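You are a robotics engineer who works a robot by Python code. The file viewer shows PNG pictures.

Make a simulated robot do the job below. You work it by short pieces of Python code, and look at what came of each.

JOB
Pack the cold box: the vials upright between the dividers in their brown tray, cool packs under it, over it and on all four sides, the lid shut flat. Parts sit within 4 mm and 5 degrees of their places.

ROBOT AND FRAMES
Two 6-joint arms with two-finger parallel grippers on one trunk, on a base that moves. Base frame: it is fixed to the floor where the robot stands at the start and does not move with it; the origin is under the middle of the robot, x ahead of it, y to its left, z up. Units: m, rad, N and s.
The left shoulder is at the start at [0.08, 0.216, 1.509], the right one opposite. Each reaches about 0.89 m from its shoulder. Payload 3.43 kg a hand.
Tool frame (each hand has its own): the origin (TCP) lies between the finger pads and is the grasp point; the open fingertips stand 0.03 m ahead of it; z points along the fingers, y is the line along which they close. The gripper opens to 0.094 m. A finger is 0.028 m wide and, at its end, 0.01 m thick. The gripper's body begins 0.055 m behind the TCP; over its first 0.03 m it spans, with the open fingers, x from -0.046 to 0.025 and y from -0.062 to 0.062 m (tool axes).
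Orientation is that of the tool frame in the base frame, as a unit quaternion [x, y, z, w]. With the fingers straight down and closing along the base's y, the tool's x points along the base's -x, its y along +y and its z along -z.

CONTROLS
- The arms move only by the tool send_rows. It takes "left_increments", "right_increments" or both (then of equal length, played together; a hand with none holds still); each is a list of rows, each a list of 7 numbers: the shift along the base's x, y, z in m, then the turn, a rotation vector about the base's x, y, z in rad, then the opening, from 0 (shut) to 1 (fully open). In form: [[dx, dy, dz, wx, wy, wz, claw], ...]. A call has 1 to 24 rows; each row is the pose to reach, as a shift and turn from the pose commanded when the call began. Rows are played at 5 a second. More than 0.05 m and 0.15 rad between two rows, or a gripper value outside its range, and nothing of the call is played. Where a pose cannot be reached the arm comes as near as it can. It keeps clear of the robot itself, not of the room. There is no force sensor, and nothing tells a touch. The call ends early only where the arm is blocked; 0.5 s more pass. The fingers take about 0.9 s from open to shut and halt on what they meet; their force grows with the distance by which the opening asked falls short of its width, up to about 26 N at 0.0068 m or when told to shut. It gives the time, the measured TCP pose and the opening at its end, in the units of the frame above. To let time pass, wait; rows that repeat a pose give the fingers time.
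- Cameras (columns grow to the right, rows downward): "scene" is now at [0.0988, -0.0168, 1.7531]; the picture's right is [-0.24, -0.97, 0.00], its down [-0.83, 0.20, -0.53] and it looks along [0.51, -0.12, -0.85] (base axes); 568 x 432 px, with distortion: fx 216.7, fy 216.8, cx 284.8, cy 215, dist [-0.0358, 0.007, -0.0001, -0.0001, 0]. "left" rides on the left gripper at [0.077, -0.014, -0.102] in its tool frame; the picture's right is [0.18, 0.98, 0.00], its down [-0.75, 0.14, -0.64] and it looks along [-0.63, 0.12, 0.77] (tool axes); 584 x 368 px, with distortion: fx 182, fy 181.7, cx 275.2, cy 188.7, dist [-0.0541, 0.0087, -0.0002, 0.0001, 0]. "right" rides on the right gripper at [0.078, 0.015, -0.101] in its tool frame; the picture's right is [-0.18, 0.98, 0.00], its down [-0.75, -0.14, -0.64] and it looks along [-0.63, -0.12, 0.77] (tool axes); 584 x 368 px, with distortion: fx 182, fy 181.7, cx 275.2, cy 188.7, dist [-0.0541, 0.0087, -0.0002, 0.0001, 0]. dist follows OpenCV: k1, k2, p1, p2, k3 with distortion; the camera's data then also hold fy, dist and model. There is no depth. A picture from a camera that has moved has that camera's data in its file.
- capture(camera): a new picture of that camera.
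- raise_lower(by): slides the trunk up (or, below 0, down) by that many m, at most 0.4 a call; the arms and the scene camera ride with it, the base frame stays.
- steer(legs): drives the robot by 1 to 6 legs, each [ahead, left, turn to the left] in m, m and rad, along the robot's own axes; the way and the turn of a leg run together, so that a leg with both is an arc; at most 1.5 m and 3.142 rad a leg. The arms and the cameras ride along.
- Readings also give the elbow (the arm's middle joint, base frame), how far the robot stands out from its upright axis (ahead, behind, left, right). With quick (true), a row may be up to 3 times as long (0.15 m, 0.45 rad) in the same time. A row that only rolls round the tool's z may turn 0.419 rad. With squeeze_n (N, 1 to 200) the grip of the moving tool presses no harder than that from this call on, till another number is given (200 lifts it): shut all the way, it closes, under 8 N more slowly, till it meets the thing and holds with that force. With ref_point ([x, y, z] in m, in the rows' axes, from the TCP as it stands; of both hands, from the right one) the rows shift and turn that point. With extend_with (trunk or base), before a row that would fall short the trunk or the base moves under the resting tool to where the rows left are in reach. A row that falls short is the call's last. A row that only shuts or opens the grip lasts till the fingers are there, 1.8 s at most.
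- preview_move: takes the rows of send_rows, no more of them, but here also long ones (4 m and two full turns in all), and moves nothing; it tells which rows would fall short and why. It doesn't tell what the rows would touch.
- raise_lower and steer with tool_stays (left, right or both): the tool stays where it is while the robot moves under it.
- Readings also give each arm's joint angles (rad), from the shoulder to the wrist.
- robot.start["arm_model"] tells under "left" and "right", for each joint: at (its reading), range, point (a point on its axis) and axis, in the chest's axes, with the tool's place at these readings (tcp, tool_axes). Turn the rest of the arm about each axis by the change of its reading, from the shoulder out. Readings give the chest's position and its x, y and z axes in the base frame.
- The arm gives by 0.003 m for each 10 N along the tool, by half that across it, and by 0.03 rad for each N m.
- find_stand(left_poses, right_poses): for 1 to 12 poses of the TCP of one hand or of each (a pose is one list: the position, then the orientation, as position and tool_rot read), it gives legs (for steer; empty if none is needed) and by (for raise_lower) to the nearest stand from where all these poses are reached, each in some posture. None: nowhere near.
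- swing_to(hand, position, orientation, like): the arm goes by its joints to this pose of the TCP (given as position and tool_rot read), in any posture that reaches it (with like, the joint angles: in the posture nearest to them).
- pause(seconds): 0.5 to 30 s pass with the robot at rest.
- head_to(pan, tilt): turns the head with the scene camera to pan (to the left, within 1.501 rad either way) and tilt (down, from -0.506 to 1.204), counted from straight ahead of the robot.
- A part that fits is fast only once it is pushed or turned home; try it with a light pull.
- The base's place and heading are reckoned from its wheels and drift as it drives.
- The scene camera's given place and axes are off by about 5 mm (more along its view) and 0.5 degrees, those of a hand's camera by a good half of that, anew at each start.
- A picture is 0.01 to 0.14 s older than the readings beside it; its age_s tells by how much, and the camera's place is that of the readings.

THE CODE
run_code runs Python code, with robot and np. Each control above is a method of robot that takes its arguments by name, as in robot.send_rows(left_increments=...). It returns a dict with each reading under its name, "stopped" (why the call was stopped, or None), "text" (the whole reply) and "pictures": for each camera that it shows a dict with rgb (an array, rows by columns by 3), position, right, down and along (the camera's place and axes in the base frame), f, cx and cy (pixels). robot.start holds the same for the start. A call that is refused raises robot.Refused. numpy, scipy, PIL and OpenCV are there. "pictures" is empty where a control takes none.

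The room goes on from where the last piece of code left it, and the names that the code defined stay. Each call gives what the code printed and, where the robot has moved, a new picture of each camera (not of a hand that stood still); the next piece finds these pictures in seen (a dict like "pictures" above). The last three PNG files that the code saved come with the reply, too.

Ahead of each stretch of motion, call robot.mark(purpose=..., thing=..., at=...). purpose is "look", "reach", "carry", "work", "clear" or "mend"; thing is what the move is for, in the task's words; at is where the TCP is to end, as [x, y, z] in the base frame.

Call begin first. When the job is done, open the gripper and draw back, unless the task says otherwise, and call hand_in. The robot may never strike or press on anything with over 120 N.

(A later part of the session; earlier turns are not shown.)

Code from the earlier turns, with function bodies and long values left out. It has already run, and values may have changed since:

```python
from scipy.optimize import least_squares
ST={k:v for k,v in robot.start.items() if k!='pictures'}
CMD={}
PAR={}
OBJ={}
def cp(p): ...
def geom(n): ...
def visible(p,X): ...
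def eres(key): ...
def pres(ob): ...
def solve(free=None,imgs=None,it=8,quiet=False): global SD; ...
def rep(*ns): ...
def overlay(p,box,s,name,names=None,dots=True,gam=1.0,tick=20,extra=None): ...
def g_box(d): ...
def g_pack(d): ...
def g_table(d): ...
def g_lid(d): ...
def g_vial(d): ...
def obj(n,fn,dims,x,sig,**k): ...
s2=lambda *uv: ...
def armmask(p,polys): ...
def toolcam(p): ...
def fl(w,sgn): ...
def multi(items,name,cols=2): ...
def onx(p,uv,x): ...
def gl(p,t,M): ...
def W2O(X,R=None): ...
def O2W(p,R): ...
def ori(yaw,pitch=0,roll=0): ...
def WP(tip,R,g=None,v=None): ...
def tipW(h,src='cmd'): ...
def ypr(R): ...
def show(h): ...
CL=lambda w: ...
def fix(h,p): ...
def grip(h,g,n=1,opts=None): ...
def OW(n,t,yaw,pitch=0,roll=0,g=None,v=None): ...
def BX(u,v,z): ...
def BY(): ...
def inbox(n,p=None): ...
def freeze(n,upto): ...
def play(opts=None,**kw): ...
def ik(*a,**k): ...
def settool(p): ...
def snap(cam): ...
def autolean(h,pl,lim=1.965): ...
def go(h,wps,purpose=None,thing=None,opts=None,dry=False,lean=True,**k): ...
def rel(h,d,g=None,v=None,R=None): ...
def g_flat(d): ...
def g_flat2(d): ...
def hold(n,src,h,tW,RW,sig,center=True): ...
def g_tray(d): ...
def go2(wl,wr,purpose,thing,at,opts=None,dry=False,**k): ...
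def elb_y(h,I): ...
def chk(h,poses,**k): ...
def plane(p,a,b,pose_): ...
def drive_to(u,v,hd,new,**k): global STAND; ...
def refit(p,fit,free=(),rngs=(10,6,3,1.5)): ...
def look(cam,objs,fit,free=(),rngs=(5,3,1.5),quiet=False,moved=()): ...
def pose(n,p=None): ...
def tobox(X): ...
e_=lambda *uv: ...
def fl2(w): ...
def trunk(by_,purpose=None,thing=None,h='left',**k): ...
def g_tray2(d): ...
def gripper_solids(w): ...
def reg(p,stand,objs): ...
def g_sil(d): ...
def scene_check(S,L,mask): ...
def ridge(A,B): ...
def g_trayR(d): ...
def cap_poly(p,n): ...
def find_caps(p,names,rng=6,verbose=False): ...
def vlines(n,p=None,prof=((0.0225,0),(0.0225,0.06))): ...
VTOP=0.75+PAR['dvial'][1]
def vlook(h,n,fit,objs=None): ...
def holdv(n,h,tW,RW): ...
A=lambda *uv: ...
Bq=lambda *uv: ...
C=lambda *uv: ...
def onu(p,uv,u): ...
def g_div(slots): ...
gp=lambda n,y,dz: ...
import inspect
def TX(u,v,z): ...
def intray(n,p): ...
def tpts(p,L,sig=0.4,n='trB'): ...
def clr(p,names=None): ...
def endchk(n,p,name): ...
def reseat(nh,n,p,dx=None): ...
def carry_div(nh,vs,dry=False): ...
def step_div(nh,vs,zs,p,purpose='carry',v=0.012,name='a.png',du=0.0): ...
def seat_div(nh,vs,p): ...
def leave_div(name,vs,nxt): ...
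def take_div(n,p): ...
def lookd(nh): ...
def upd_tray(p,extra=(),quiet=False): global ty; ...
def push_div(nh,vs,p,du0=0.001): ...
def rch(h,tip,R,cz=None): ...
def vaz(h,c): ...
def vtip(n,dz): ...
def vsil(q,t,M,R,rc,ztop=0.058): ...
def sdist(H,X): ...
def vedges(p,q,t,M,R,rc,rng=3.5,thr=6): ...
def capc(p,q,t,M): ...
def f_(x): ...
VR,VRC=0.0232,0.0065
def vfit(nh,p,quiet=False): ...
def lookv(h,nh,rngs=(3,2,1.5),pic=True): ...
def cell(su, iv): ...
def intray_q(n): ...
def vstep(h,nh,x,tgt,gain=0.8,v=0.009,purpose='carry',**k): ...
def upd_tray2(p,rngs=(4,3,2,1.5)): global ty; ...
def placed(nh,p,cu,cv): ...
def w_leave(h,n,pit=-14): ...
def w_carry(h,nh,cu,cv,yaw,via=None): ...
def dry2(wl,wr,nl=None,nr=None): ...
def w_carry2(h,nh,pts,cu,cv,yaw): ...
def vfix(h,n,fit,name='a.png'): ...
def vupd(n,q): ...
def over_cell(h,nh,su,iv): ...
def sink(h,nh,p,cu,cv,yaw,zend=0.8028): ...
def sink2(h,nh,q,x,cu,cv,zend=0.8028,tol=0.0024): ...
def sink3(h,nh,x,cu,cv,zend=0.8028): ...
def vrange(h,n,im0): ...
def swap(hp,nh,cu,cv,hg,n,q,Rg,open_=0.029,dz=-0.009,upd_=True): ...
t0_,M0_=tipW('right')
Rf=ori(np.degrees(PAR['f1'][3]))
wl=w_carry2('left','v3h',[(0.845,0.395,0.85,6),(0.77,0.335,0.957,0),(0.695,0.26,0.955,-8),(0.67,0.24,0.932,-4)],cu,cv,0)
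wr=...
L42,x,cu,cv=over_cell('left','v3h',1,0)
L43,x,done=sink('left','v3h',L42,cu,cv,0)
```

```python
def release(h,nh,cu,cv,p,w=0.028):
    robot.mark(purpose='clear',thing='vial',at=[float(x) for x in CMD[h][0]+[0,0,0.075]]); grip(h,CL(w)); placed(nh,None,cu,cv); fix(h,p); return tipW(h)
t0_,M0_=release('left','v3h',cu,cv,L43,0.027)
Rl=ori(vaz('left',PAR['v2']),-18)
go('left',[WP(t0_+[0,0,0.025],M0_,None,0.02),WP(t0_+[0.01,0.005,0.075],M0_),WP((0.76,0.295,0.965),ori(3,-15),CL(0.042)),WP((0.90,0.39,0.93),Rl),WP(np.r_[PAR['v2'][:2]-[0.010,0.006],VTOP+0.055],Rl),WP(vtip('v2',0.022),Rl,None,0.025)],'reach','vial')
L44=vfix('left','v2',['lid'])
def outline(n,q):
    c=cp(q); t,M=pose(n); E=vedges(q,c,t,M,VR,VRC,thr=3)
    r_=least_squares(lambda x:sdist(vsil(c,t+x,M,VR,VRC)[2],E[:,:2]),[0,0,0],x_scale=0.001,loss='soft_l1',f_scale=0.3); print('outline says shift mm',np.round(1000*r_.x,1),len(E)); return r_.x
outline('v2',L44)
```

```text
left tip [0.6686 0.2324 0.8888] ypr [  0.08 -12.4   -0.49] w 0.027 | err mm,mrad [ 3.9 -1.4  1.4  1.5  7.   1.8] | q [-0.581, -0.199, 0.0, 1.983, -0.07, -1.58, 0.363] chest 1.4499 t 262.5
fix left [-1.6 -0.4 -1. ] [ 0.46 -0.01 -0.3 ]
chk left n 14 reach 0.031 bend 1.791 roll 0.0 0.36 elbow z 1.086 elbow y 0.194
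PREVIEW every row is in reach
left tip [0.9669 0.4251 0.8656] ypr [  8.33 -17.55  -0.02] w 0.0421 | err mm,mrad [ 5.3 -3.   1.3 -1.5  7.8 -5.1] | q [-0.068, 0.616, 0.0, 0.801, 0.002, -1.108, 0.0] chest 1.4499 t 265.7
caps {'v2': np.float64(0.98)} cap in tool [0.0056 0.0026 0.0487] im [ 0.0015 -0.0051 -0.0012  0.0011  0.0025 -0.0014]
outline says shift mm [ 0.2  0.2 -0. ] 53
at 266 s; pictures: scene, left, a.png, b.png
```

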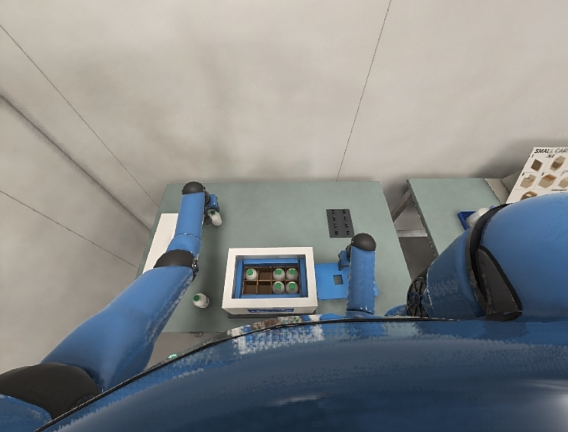

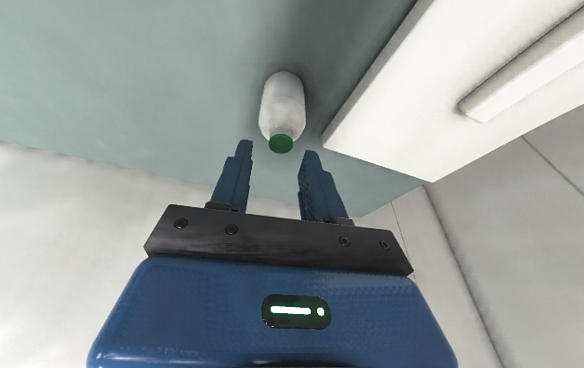

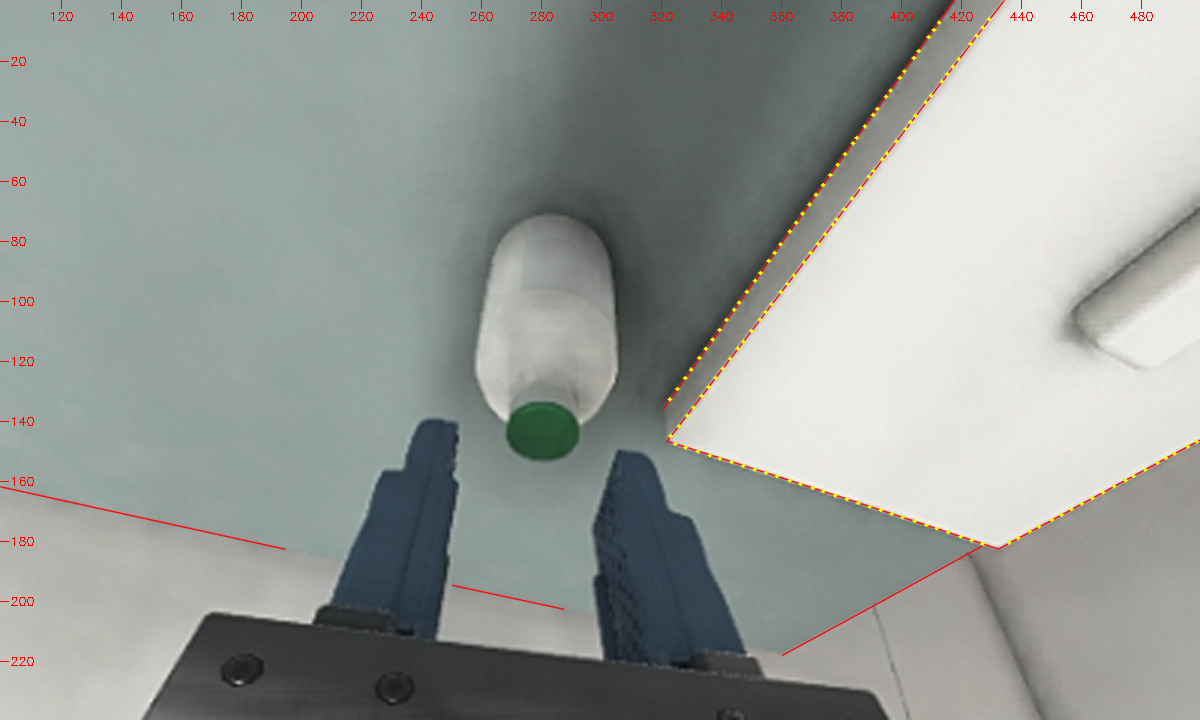

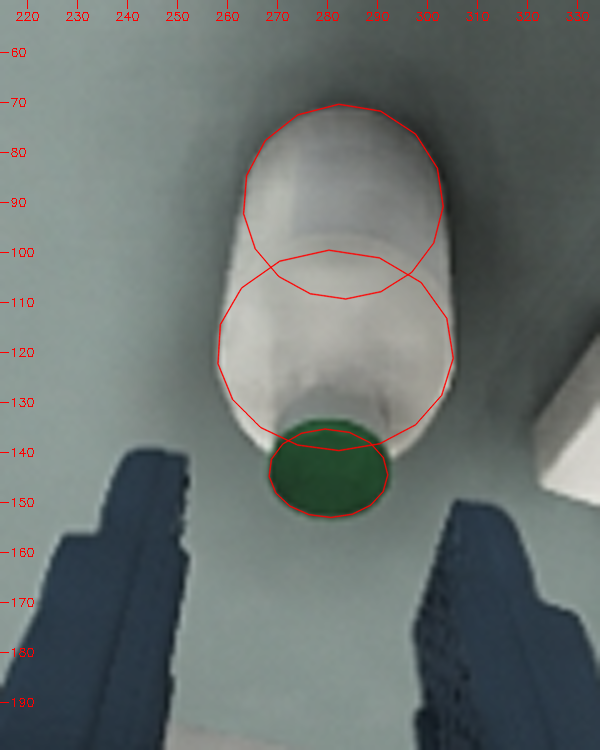

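```python
L45=swap(None,None,0,0,'left','v2',L44,Rl,dz=-0.0085)
w_=ST['left_gripper_width']; assert 0.0195<w_<0.0225 and abs(PAR['v2h'][4:6]).max()<0.05
cu,cv=cell(1,1)
wl=w_carry2('left','v2h',[(0.94,0.415,0.83,6),(0.86,0.36,0.925,0),(0.78,0.29,0.957,-8),(0.695,0.21,0.955,-16),(0.67,0.187,0.932,-16)],cu,cv,-15)
go('left',wl,'carry','vial')
L46,x,cu,cv=over_cell('left','v2h',1,1)
```

```text
v2 moved [0.1 0.3 0. ]
fix left [ 0.  -2.6 -2.5] [-0.19  0.41 -0.03]
PREVIEW every row is in reach
left tip [0.9665 0.4269 0.8384] ypr [  8.61 -18.11   0.33] w 0.0421 | err mm,mrad [ 4.8 -1.4  4.6  5.7 -1.   1.7] | q [-0.066, 0.661, 0.0, 0.625, -0.009, -0.969, 0.01] chest 1.4499 t 266.6
left tip [0.9666 0.4271 0.838 ] ypr [  8.61 -18.11   0.33] w 0.0211 | err mm,mrad [ 4.9 -1.3  4.2  5.7 -1.   1.7] | q [-0.066, 0.663, 0.0, 0.621, -0.009, -0.967, 0.01] chest 1.4499 t 267.5
v2 [0.0259 0.     0.1097]
vial fit n 61 med 0.1 tilt deg [0.42 0.34] cap shift [0.2 0.4] foot moved [ 0.7 -0.2 -0.2]
chk left n 16 reach 0.021 bend 1.944 roll -0.05 0.23 elbow z 1.086 elbow y 0.189
PREVIEW every row is in reach
left tip [0.6705 0.1817 0.9913] ypr [-15.2  -18.29   0.65] w 0.0211 | err mm,mrad [ 6.6  1.6  4.5  3.9 -0.2 -2.1] | q [-0.726, -0.134, 0.0, 2.238, -0.089, -1.792, 0.215] chest 1.4499 t 271.2
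fit n 457 median abs 0.116
fit n 460 median abs 0.107
tray moved [ 0.6  0.3 -0.   7.3  0.   0. ]  dLp -0.4 d1p 51.7 d2p -0.3 d3p -52.5
trB in box [ 0.     -0.0003  0.7997] ypr [-0.46  0.    0.  ]
vial fit n 59 med 0.09 tilt deg [ 0.53 -1.19] cap shift [0.2 0.4] foot moved [-2.2 -0.2  0.7]
v2h in tray [0.0302 0.0281 0.9045] ypr [-14.49  -1.68   0.11]
cell [0.0257 0.0257]
at 271 s; pictures: scene, left, a.png, b.png
```

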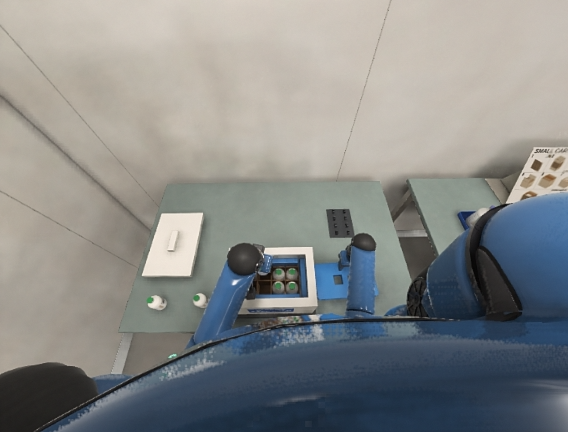

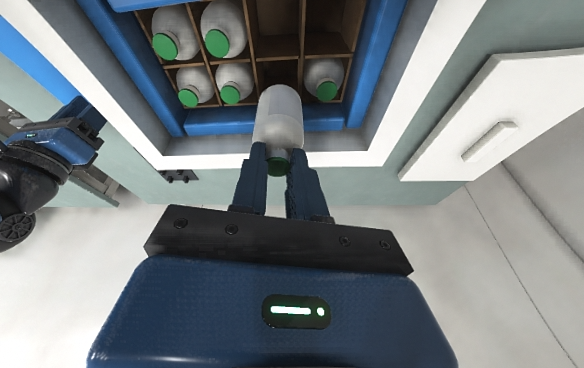

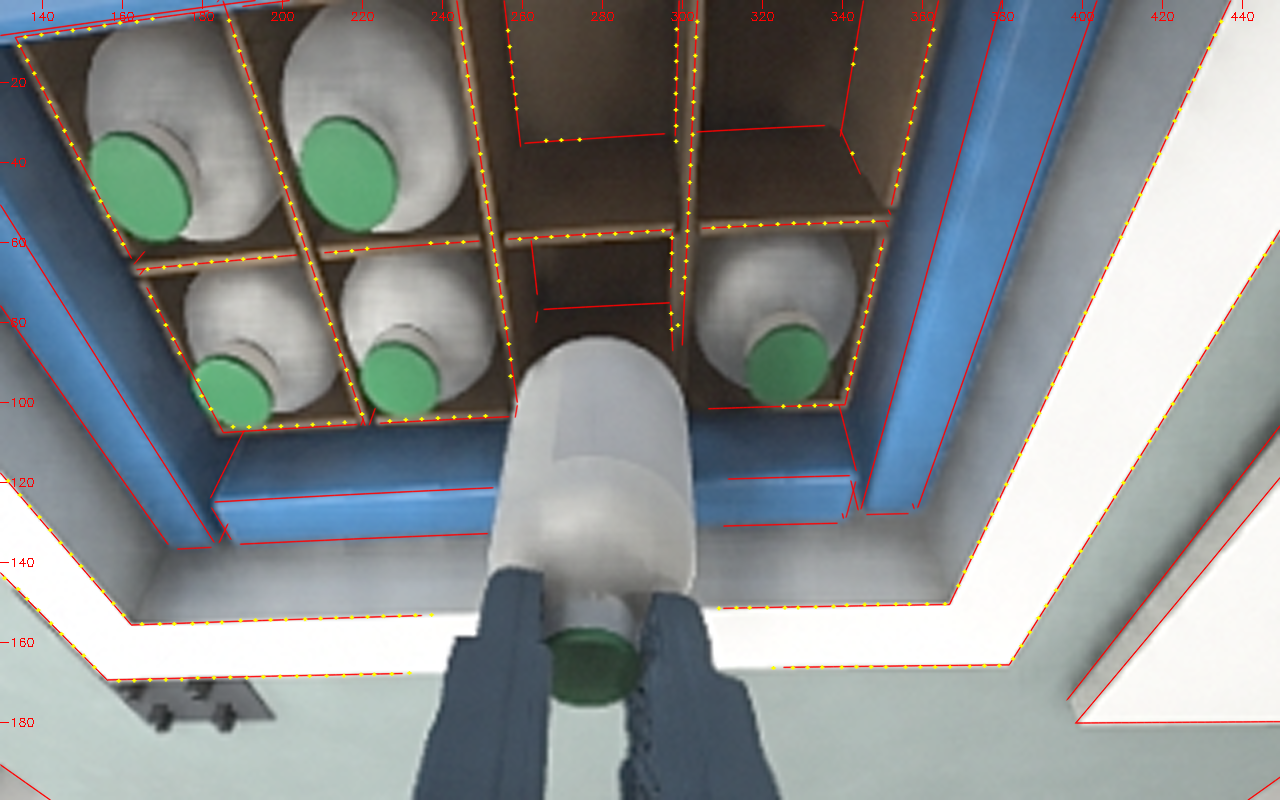

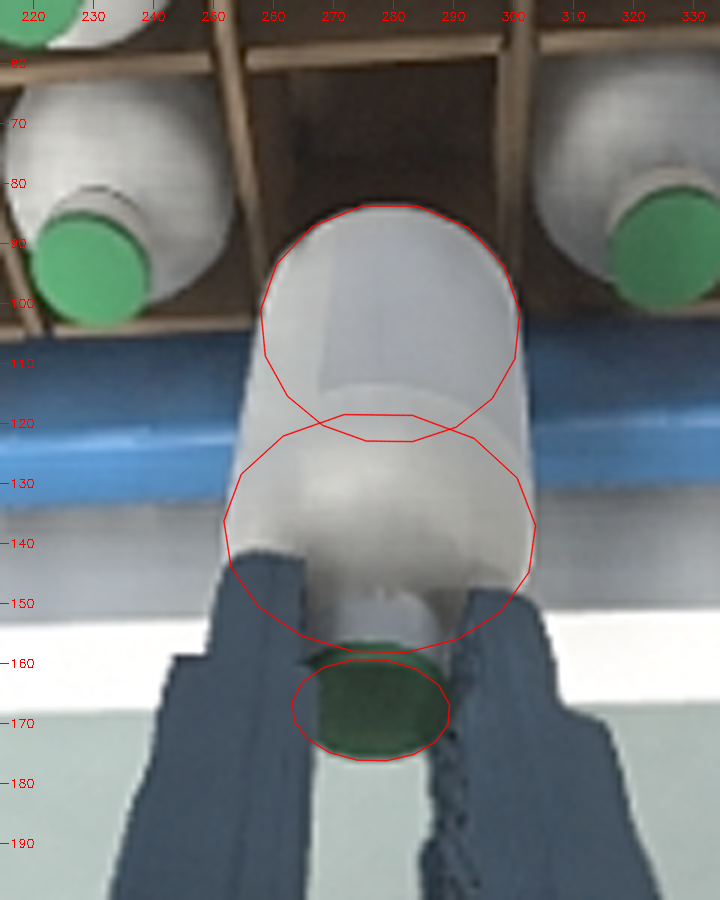

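```python
L47,x,done=sink('left','v2h',L46,cu,cv,-15)
```

```text
fix left [2.2 3.1 1.5] [-0.25 -0.15  0.22]
chk left n 4 reach 0.297 bend 1.766 roll 0.22 0.23 elbow z 1.086 elbow y 0.228
PREVIEW every row is in reach
left tip [0.6684 0.178  0.9647] ypr [-14.57 -16.85   0.13] w 0.0211 | err mm,mrad [ 4.4 -2.4  3.8 -6.6  1.1  5.5] | q [-0.731, -0.152, 0.0, 2.168, -0.08, -1.731, 0.239] chest 1.4499 t 272.3
fit n 525 median abs 0.127
vial fit n 59 med 0.1 tilt deg [ 0.52 -1.32] cap shift [0.4 0.4] foot moved [-0.   0.   0.1]
v2h in tray [0.0251 0.0255 0.8775] ypr [-13.95  -0.26  -0.22]
chk left n 5 reach 0.28 bend 1.713 roll 0.23 0.24 elbow z 1.086 elbow y 0.23
PREVIEW every row is in reach
left tip [0.6675 0.1776 0.9382] ypr [-14.57 -16.96   0.16] w 0.0211 | err mm,mrad [ 3.  -2.9  1.8 -6.5 -0.9  5.6] | q [-0.733, -0.171, 0.0, 2.103, -0.08, -1.648, 0.248] chest 1.4499 t 273.7
fit n 528 median abs 0.184
v2h in tray [0.0249 0.0251 0.8523] ypr [-14.    -0.59  -0.17]
cap px [277.915  166.3895]
chk left n 5 reach 0.243 bend 1.616 roll 0.24 0.25 elbow z 1.087 elbow y 0.235
PREVIEW every row is in reach
left tip [0.6679 0.1784 0.8903] ypr [-14.57 -16.96   0.16] w 0.0211 | err mm,mrad [ 3.  -2.5  3.4 -6.5 -0.9  5.6] | q [-0.726, -0.197, 0.0, 1.972, -0.079, -1.491, 0.255] chest 1.4499 t 275.0
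fit n 357 median abs 0.208
v2h in tray [0.0248 0.0271 0.8028] ypr [-14.    -0.29  -0.28]
cap px [277.5586 166.5396]
at 275 s; pictures: scene, left, b.png, a.png
```

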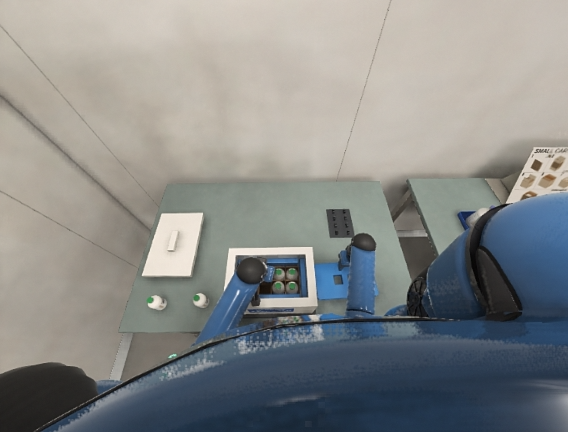

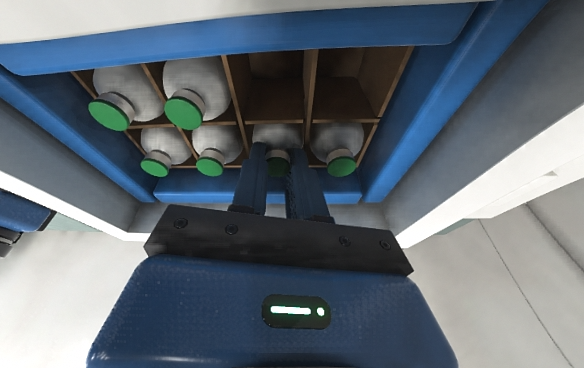

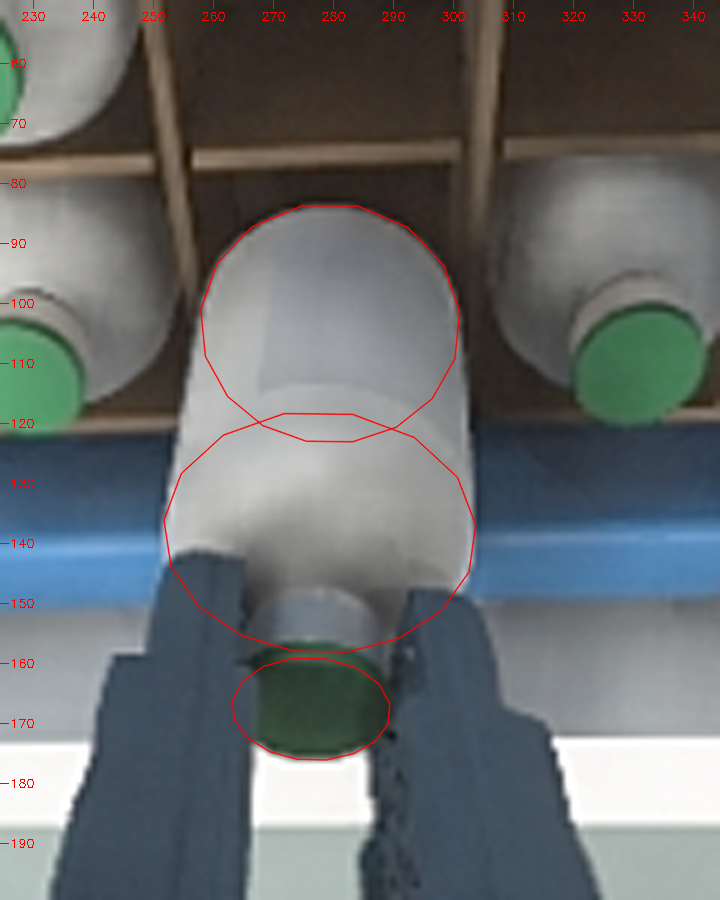

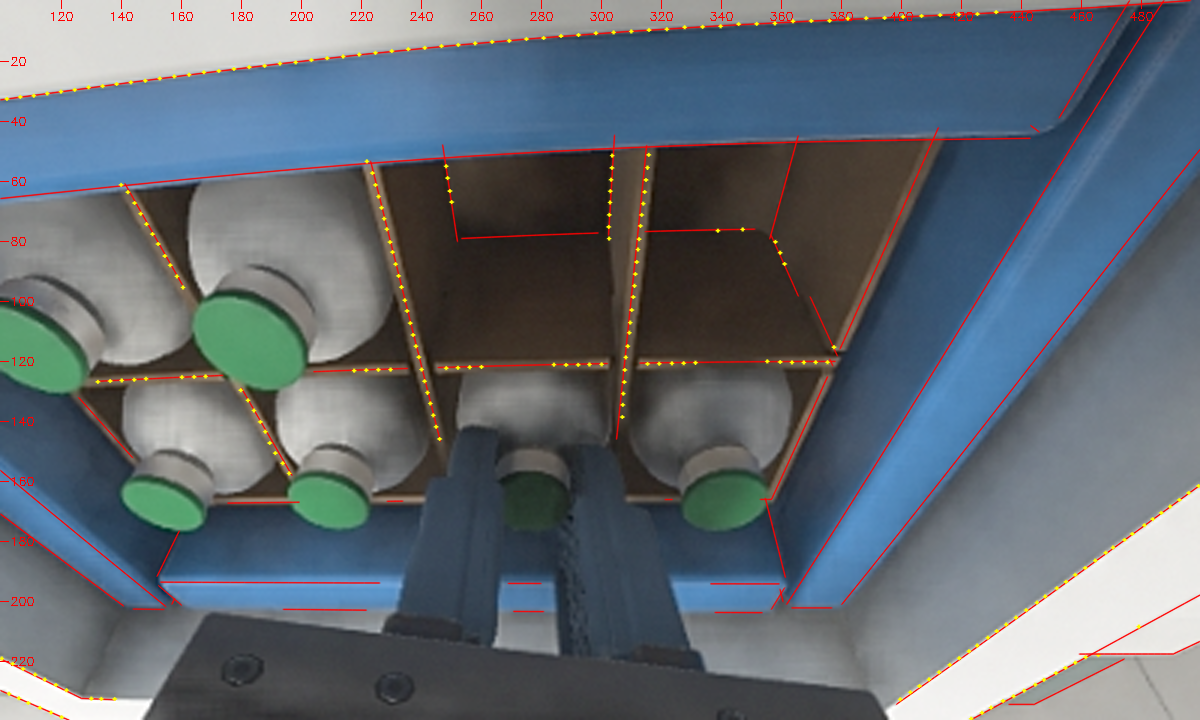

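```python
t0_,M0_=release('left','v2h',cu,cv,L47,0.030)
Rl=ori(vaz('left',PAR['v6']),-14)
go('left',[WP(t0_+[0,0,0.025],M0_,None,0.02),WP(t0_+[0.0,0.012,0.075],M0_),WP((0.635,0.335,0.965),ori(8,-15),CL(0.042)),WP((0.60,0.405,0.93),ori(20,-14)),WP(np.r_[PAR['v6'][:2]+[0.002,-0.005],VTOP+0.052],Rl),WP(vtip('v6',0.022),Rl,None,0.025)],'reach','vial')
L48=vfix('left','v6',['lid','box','table'])
outline('v6',L48)
```

```text
left tip [0.6682 0.1783 0.8902] ypr [-14.8  -16.7    0.72] w 0.0303 | err mm,mrad [ 3.2 -2.6  3.2  3.6  1.1  4.5] | q [-0.731, -0.195, 0.0, 1.969, -0.087, -1.494, 0.258] chest 1.4499 t 275.7
fix left [-1.9  1.4 -0.2] [ 0.34 -0.17 -0.29]
chk left n 12 reach 0.254 bend 1.732 roll 0.0 0.25 elbow z 1.087 elbow y 0.193
PREVIEW every row is in reach
left tip [0.5918 0.4318 0.8681] ypr [ 23.   -13.92   0.31] w 0.0415 | err mm,mrad [ 8.5 -2.8  3.8  4.3  3.3 -1.3] | q [0.157, -0.438, 0.0, 2.1, -0.012, -1.419, 0.031] chest 1.4499 t 278.7
caps {'v5': np.float64(0.93), 'v6': np.float64(0.98)} cap in tool [0.0068 0.005  0.0531] im [ 0.0007 -0.004  -0.0026  0.0038  0.0032 -0.0051]
outline says shift mm [ 0.8  0.7 -0. ] 49
at 279 s; pictures: scene, left, a.png, b.png
```

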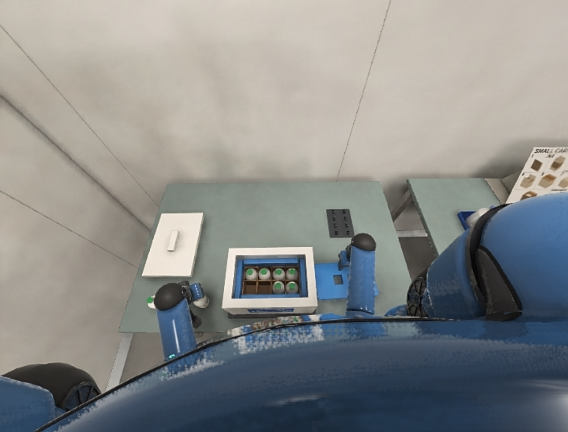

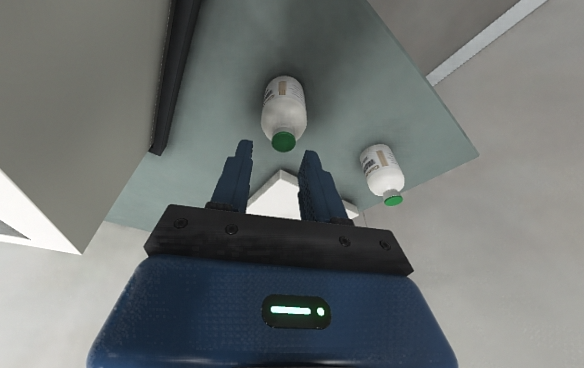

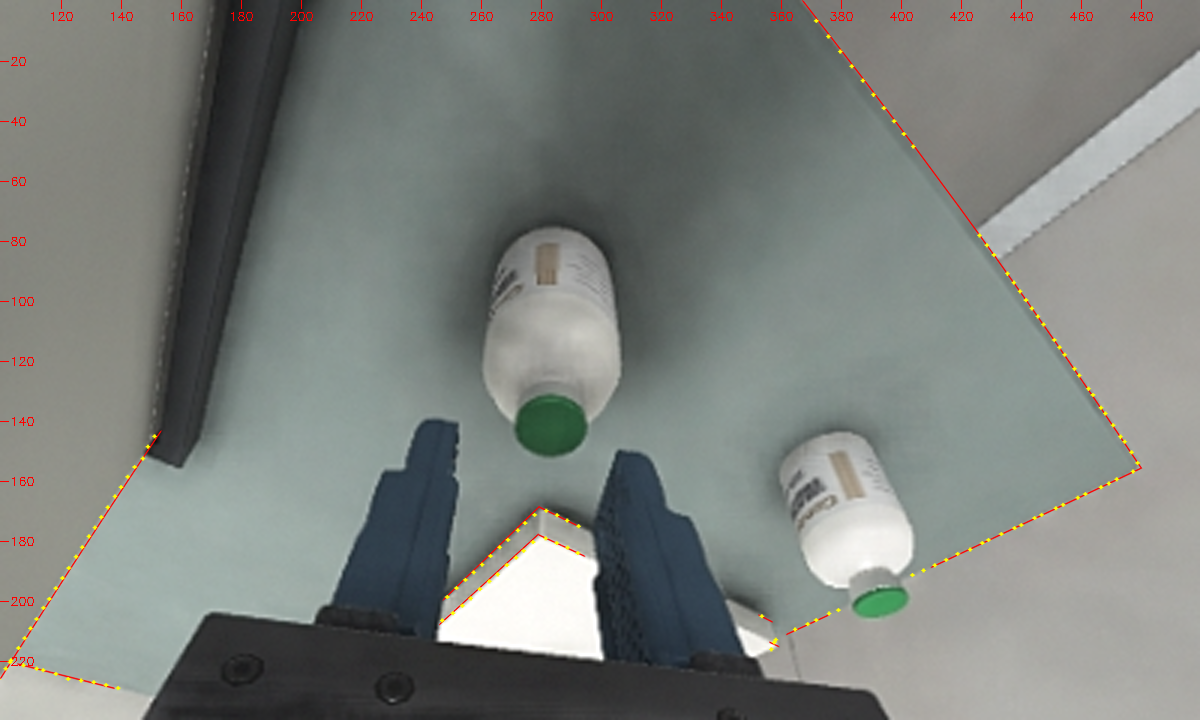

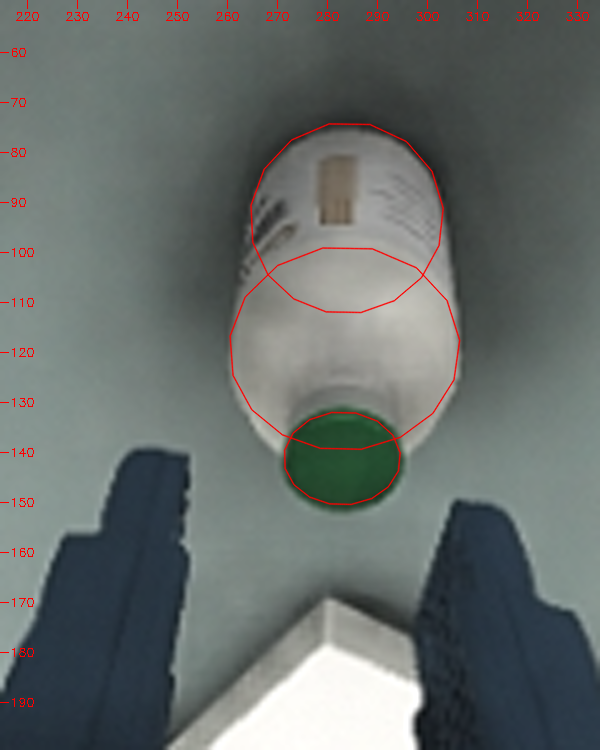

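```python
L49=swap(None,None,0,0,'left','v6',L48,Rl)
w_=ST['left_gripper_width']; assert 0.0195<w_<0.0225 and abs(PAR['v6h'][4:6]).max()<0.05
cu,cv=cell(-1,1)
wl=w_carry2('left','v6h',[(0.595,0.425,0.85,19),(0.63,0.355,0.957,4),(0.635,0.245,0.955,-15),(0.618,0.195,0.932,-18)],cu,cv,-15)
pl=go('left',wl,dry=True); print([ik('left',p_,R_)['q3'] for p_,R_,g_ in pl])
for p_,R_,g_ in pl:
    c,M=O2W(p_,R_); print(np.round(c+M@PAR['v6h'][:3],3),np.round(ypr(M)))
```

```text
v6 moved [0.9 0.9 0. ]
fix left [ 3.  -4.3  2. ] [-0.01  0.17  0.18]
PREVIEW every row is in reach
left tip [0.5881 0.4365 0.8354] ypr [ 23.   -13.92   0.31] w 0.0415 | err mm,mrad [ 3.8  1.1  2.1  4.3  3.3 -1.3] | q [0.188, -0.435, 0.0, 1.99, -0.005, -1.311, 0.0] chest 1.4499 t 279.8
left tip [0.5879 0.436  0.8359] ypr [ 23.   -13.92   0.31] w 0.0212 | err mm,mrad [ 3.7  0.5  2.6  4.3  3.3 -1.3] | q [0.187, -0.435, 0.0, 1.993, -0.005, -1.316, 0.002] chest 1.4499 t 280.8
v6 [0.0202 0.     0.1108]
vial fit n 55 med 0.13 tilt deg [ 0.02 -1.11] cap shift [-1.4  0.3] foot moved [-3.1  0.3  0.4]
lean deg [0.  0.  0.  0.  0.  1.9 3.9 4.4 4.4 3.7 2.1 0.1 0.  0. ]
chk left n 14 reach 0.26 bend 1.964 roll -0.02 0.3 elbow z 1.087 elbow y 0.193
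PREVIEW every row is in reach
[2.03, 2.12, 2.23, 2.33, 2.4, 2.47, 2.52, 2.52, 2.49, 2.46, 2.42, 2.38, 2.33, 2.31]
[0.587 0.437 0.763] [ 23. -14.  -0.]
[0.589 0.433 0.794] [ 22. -14.   0.]
[0.593 0.427 0.832] [ 20. -13.   0.]
[0.601 0.413 0.868] [ 16. -13.   0.]
[0.612 0.392 0.9  ] [ 12. -13.   0.]
[0.626 0.371 0.933] [  7. -15.   0.]
[0.637 0.344 0.955] [  2. -17.  -0.]
[0.641 0.303 0.957] [ -5. -17.  -0.]
[0.642 0.262 0.956] [-12. -17.  -0.]
[0.638 0.231 0.95 ] [-16. -17.  -0.]
[0.627 0.21  0.94 ] [-17. -15.  -0.]
[0.618 0.194 0.927] [-18. -13.   0.]
[0.614 0.185 0.91 ] [-16. -13.   0.]
[0.612 0.181 0.903] [-15. -13.   0.]
at 281 s; pictures: scene, left, b.png
```

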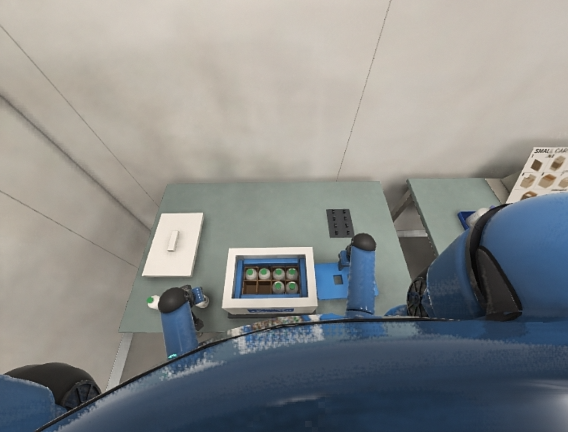

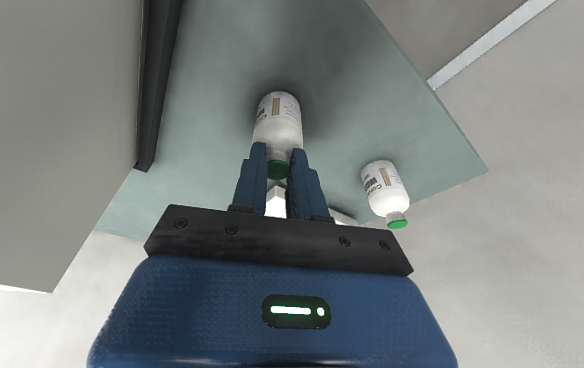

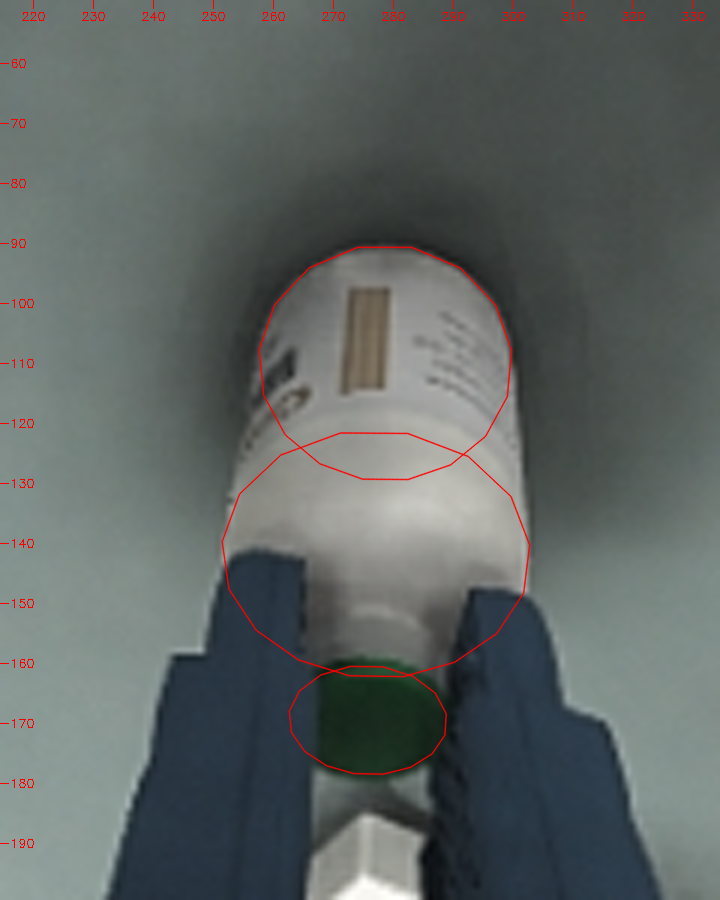

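```python
OBJ['v6h']['cap'][0]-=0.0021; vfit('v6h',L49)
wl=w_carry2('left','v6h',[(0.595,0.425,0.85,19),(0.63,0.357,0.957,4),(0.635,0.245,0.955,-15),(0.618,0.195,0.932,-18)],cu,cv,-15)
go('left',wl,'carry','vial')
L50,x,cu,cv=over_cell('left','v6h',-1,1)
```

```text
vial fit n 56 med 0.11 tilt deg [ 0.11 -0.39] cap shift [-0.2  0.4] foot moved [ 0.2 -0.  -0.3]
lean deg [0.  0.  0.  0.  0.  1.2 3.2 3.4 3.7 2.8 1.1 0.  0.  0. ]
chk left n 14 reach 0.26 bend 1.965 roll -0.02 0.31 elbow z 1.088 elbow y 0.193
PREVIEW every row is in reach
left tip [0.612  0.1805 0.9863] ypr [-15.35 -13.65   0.49] w 0.0212 | err mm,mrad [ 2.  -1.2  0.6  6.  -2.2 -4.6] | q [-0.822, -0.225, 0.0, 2.321, -0.091, -1.873, 0.305] chest 1.4499 t 284.0
fit n 502 median abs 0.116
fit n 504 median abs 0.1
tray moved [-0.7 -0.   0.  -4.7  0.   0. ]  dLp 0.6 d1p 52.0 d2p -0.3 d3p -52.5
trB in box [-0.0007 -0.0003  0.7997] ypr [-0.72  0.    0.  ]
vial fit n 56 med 0.11 tilt deg [ 0.11 -0.34] cap shift [-1.9  0.3] foot moved [-1.6 -0.1 -0. ]
v6h in tray [-0.0261  0.0273  0.9018] ypr [-14.25  -0.03   0.38]
cell [-0.0255  0.0259]
at 284 s; pictures: scene, left, a.png, b.png
```

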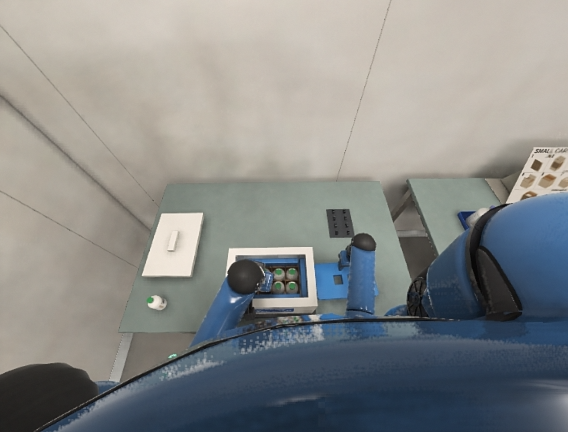

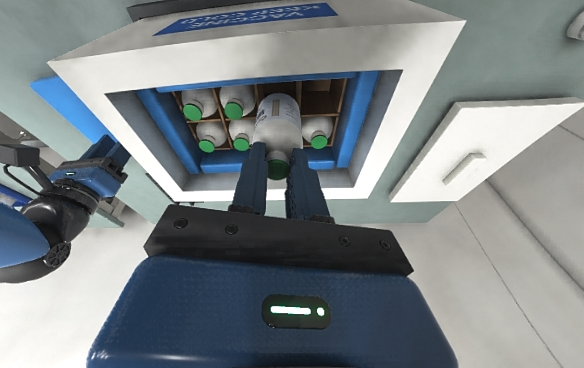

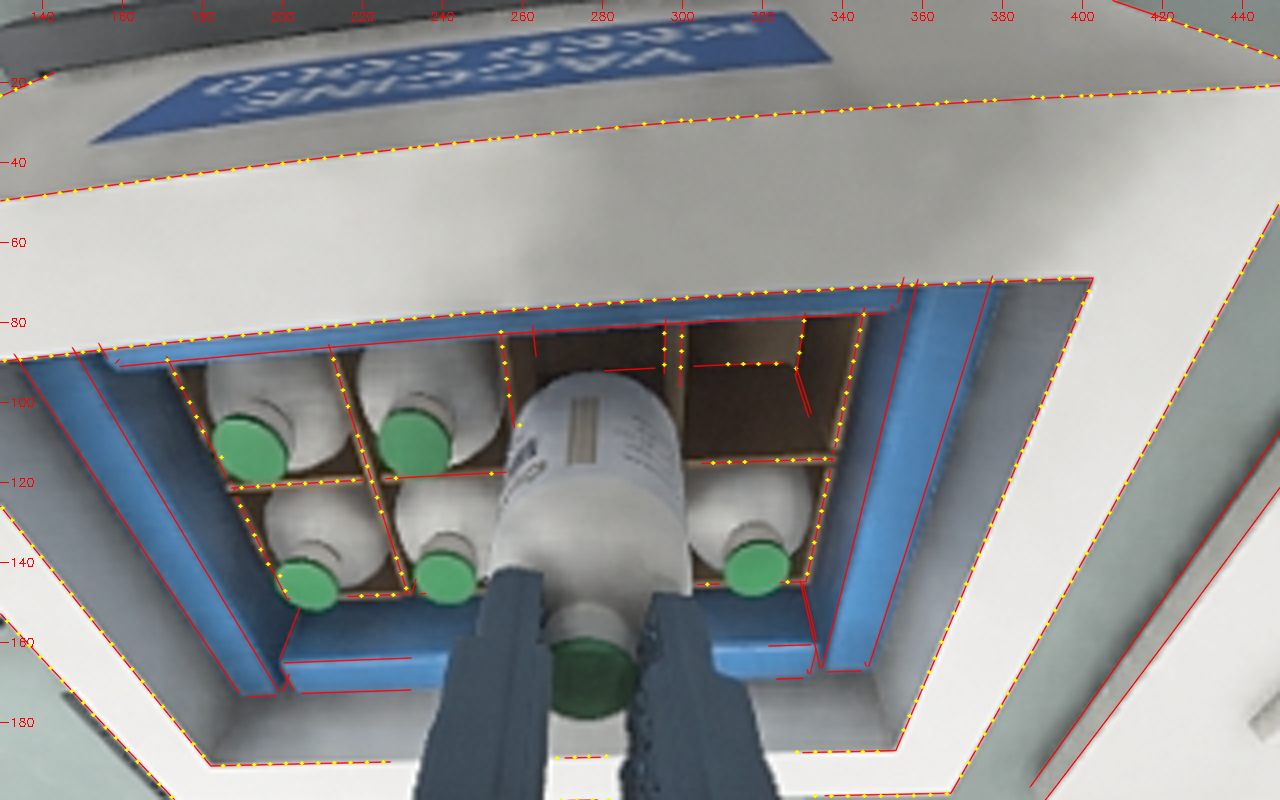

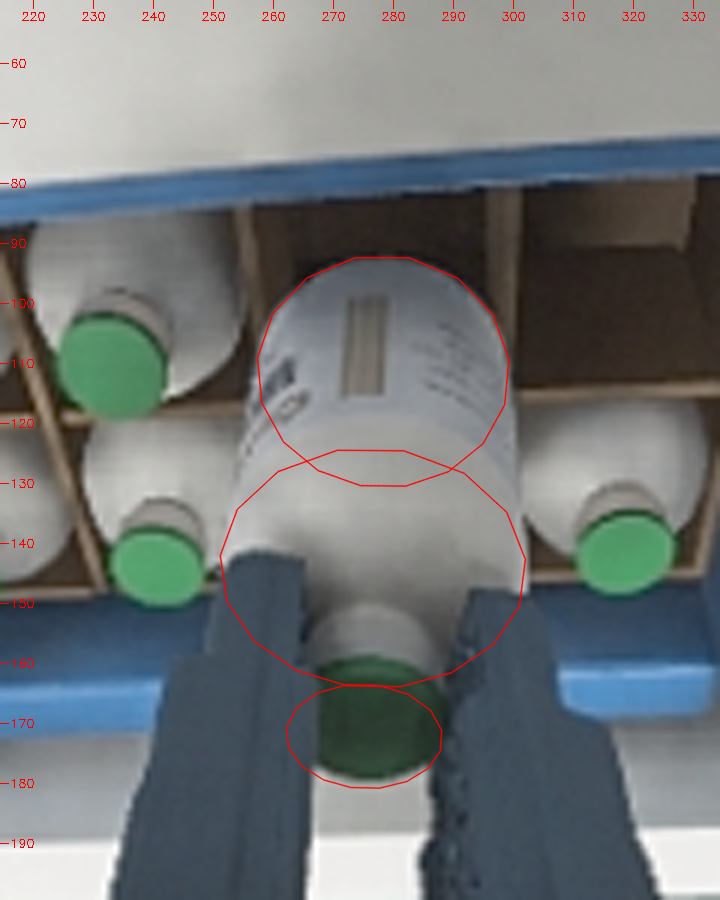

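```python
exec(inspect.getsource(vfit).replace('x[2]/0.002','x[2]/0.0004'))
vfit('v6h',L50); intray('v6h',L50)
L51,x,done=sink('left','v6h',L50,cu,cv,-15)
```

```text
vial fit n 54 med 0.12 tilt deg [-0.03 -1.87] cap shift [-0.   0.1] foot moved [-0.4  0.   0.5]
v6h in tray [-0.0256  0.0272  0.9014] ypr [-14.23  -1.57   0.51]
fix left [-2.3  1.7 -1.6] [-0.35 -0.09  0.39]
chk left n 4 reach 0.321 bend 1.848 roll 0.31 0.31 elbow z 1.089 elbow y 0.252
PREVIEW every row is in reach
left tip [0.6152 0.1812 0.9613] ypr [-14.84 -12.16  -0.25] w 0.0212 | err mm,mrad [ 5.2 -0.9  1.4 -3.8  0.4  2. ] | q [-0.794, -0.232, 0.0, 2.25, -0.065, -1.812, 0.3] chest 1.4499 t 285.1
fit n 519 median abs 0.121
vial fit n 56 med 0.1 tilt deg [ 0.   -1.87] cap shift [0.  0.2] foot moved [ 0.  0. -0.]
v6h in tray [-0.024   0.0274  0.8769] ypr [-13.91  -0.3   -0.35]
chk left n 5 reach 0.304 bend 1.798 roll 0.31 0.32 elbow z 1.089 elbow y 0.253
PREVIEW every row is in reach
left tip [0.6142 0.181  0.9382] ypr [-14.84 -12.16  -0.25] w 0.0212 | err mm,mrad [ 5.4  0.1  2.2 -3.8  0.4  2. ] | q [-0.799, -0.253, 0.0, 2.189, -0.065, -1.731, 0.311] chest 1.4499 t 286.5
fit n 536 median abs 0.133
v6h in tray [-0.0245  0.0259  0.8532] ypr [-13.91  -0.27  -0.24]
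cap px [277.353  169.0871]
chk left n 5 reach 0.265 bend 1.699 roll 0.32 0.33 elbow z 1.091 elbow y 0.26
PREVIEW every row is in reach
left tip [0.6144 0.1805 0.8876] ypr [-14.84 -12.16  -0.25] w 0.0212 | err mm,mrad [ 6.2 -0.4  2.  -3.8  0.4  2. ] | q [-0.801, -0.278, 0.0, 2.047, -0.065, -1.566, 0.321] chest 1.4499 t 287.8
fit n 476 median abs 0.186
v6h in tray [-0.025   0.0258  0.8022] ypr [-13.9   -0.22  -0.31]
cap px [277.1505 171.0808]
at 288 s; pictures: scene, left, b.png, a.png
```

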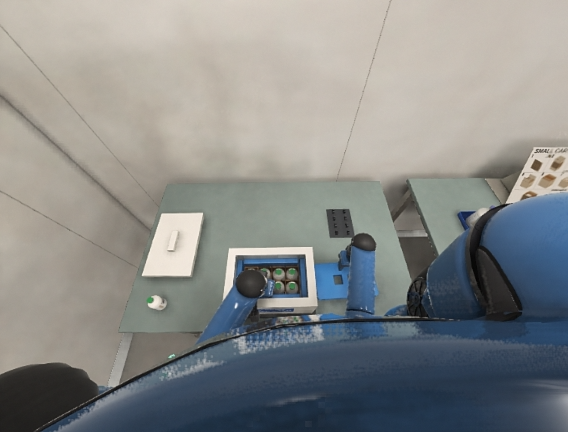

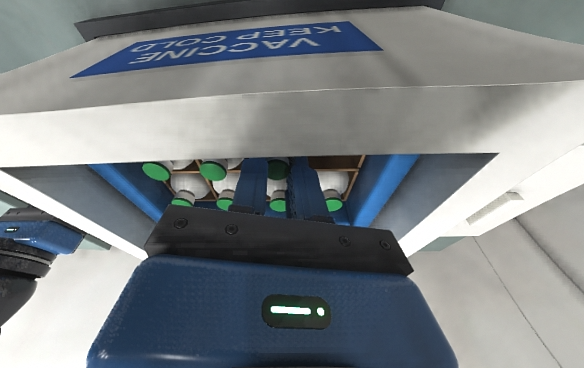

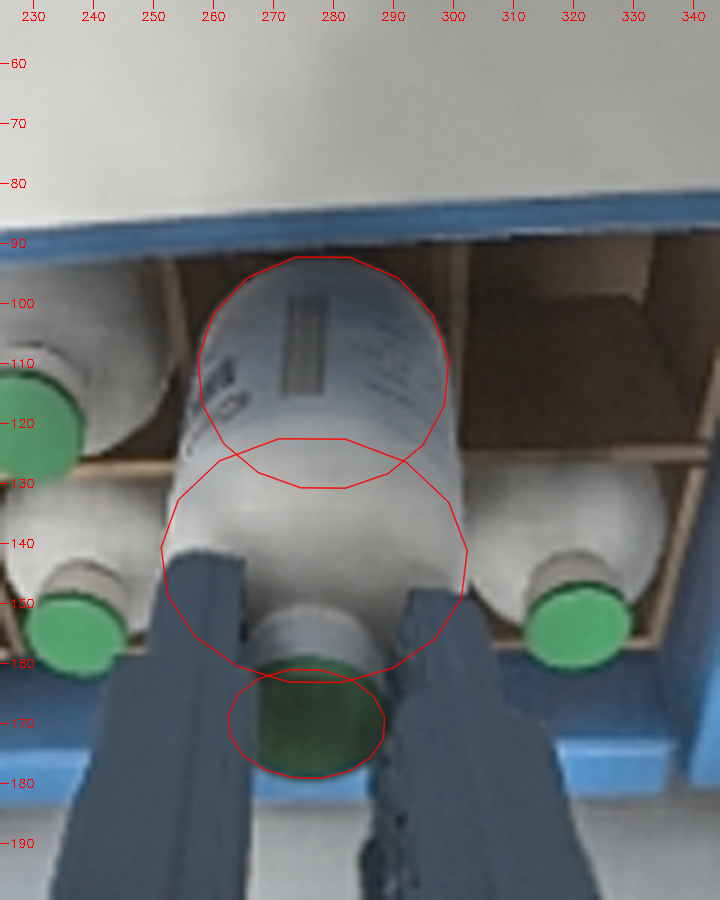

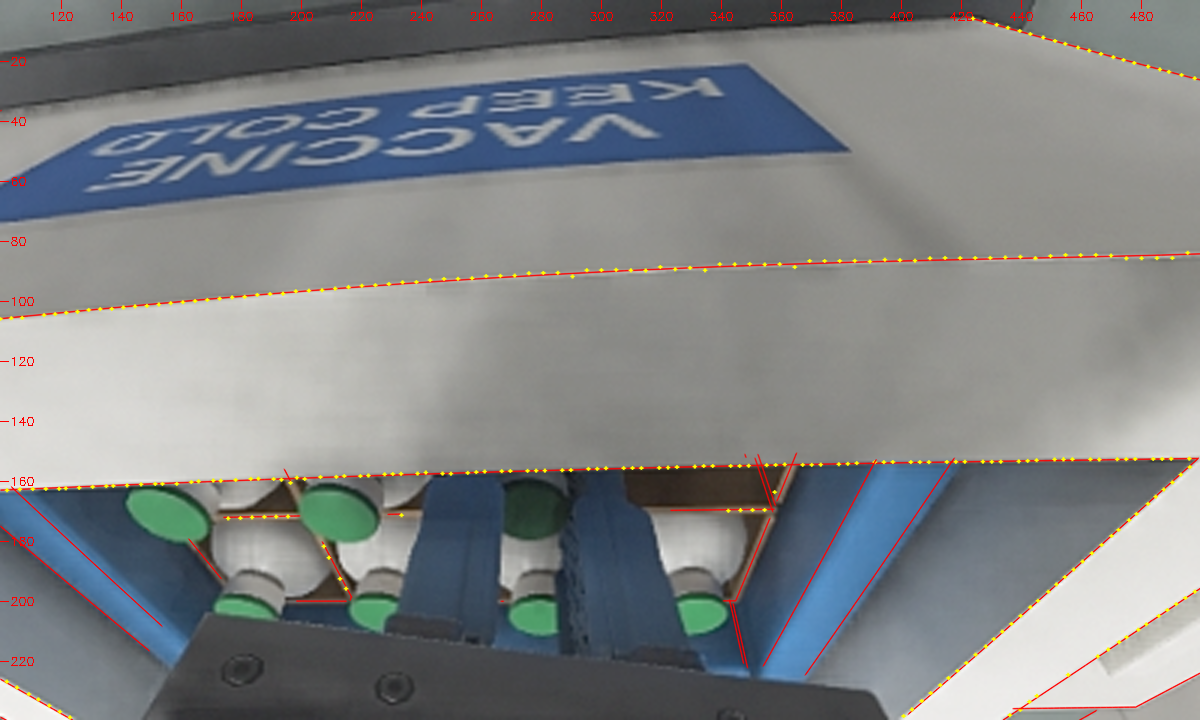

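```python
t0_,M0_=release('left','v6h',cu,cv,L51,0.030)
Rl=ori(vaz('left',PAR['v5']),-14)
go('left',[WP(t0_+[0,0,0.025],M0_,None,0.02),WP(t0_+[0.005,0.012,0.075],M0_),WP((0.635,0.34,0.965),ori(8,-14),CL(0.042)),WP((0.61,0.52,0.93),ori(36,-14)),WP(np.r_[PAR['v5'][:2]+[0.002,-0.012],VTOP+0.055],Rl),WP(vtip('v5',0.022),Rl,None,0.025)],'reach','vial')
L52=vfix('left','v5',['lid','table'])
outline('v5',L52)
```

```text
left tip [0.6143 0.1795 0.888 ] ypr [-14.84 -12.16  -0.25] w 0.0301 | err mm,mrad [ 6.1 -1.4  2.4 -3.8  0.4  2. ] | q [-0.803, -0.278, 0.0, 2.049, -0.065, -1.567, 0.325] chest 1.4499 t 288.7
fix left [ 2.2  1.6 -0.6] [ 0.16 -0.22 -0.28]
chk left n 16 reach 0.219 bend 1.784 roll 0.0 0.32 elbow z 1.086 elbow y 0.194
PREVIEW every row is in reach
left tip [0.5801 0.6079 0.8678] ypr [ 50.23 -13.88   0.05] w 0.0421 | err mm,mrad [ 2.4 -1.   3.5 -1.1  2.  -4. ] | q [0.663, -0.162, 0.0, 1.885, 0.0, -1.482, 0.002] chest 1.4499 t 292.3
caps {'v5': np.float64(1.0)} cap in tool [0.0003 0.0005 0.0542] im [ 0.003  -0.0052 -0.0024 -0.0004  0.0023  0.0002]
outline says shift mm [ 0.8  0.8 -3.4] 49
at 292 s; pictures: scene, left, a.png, b.png
```

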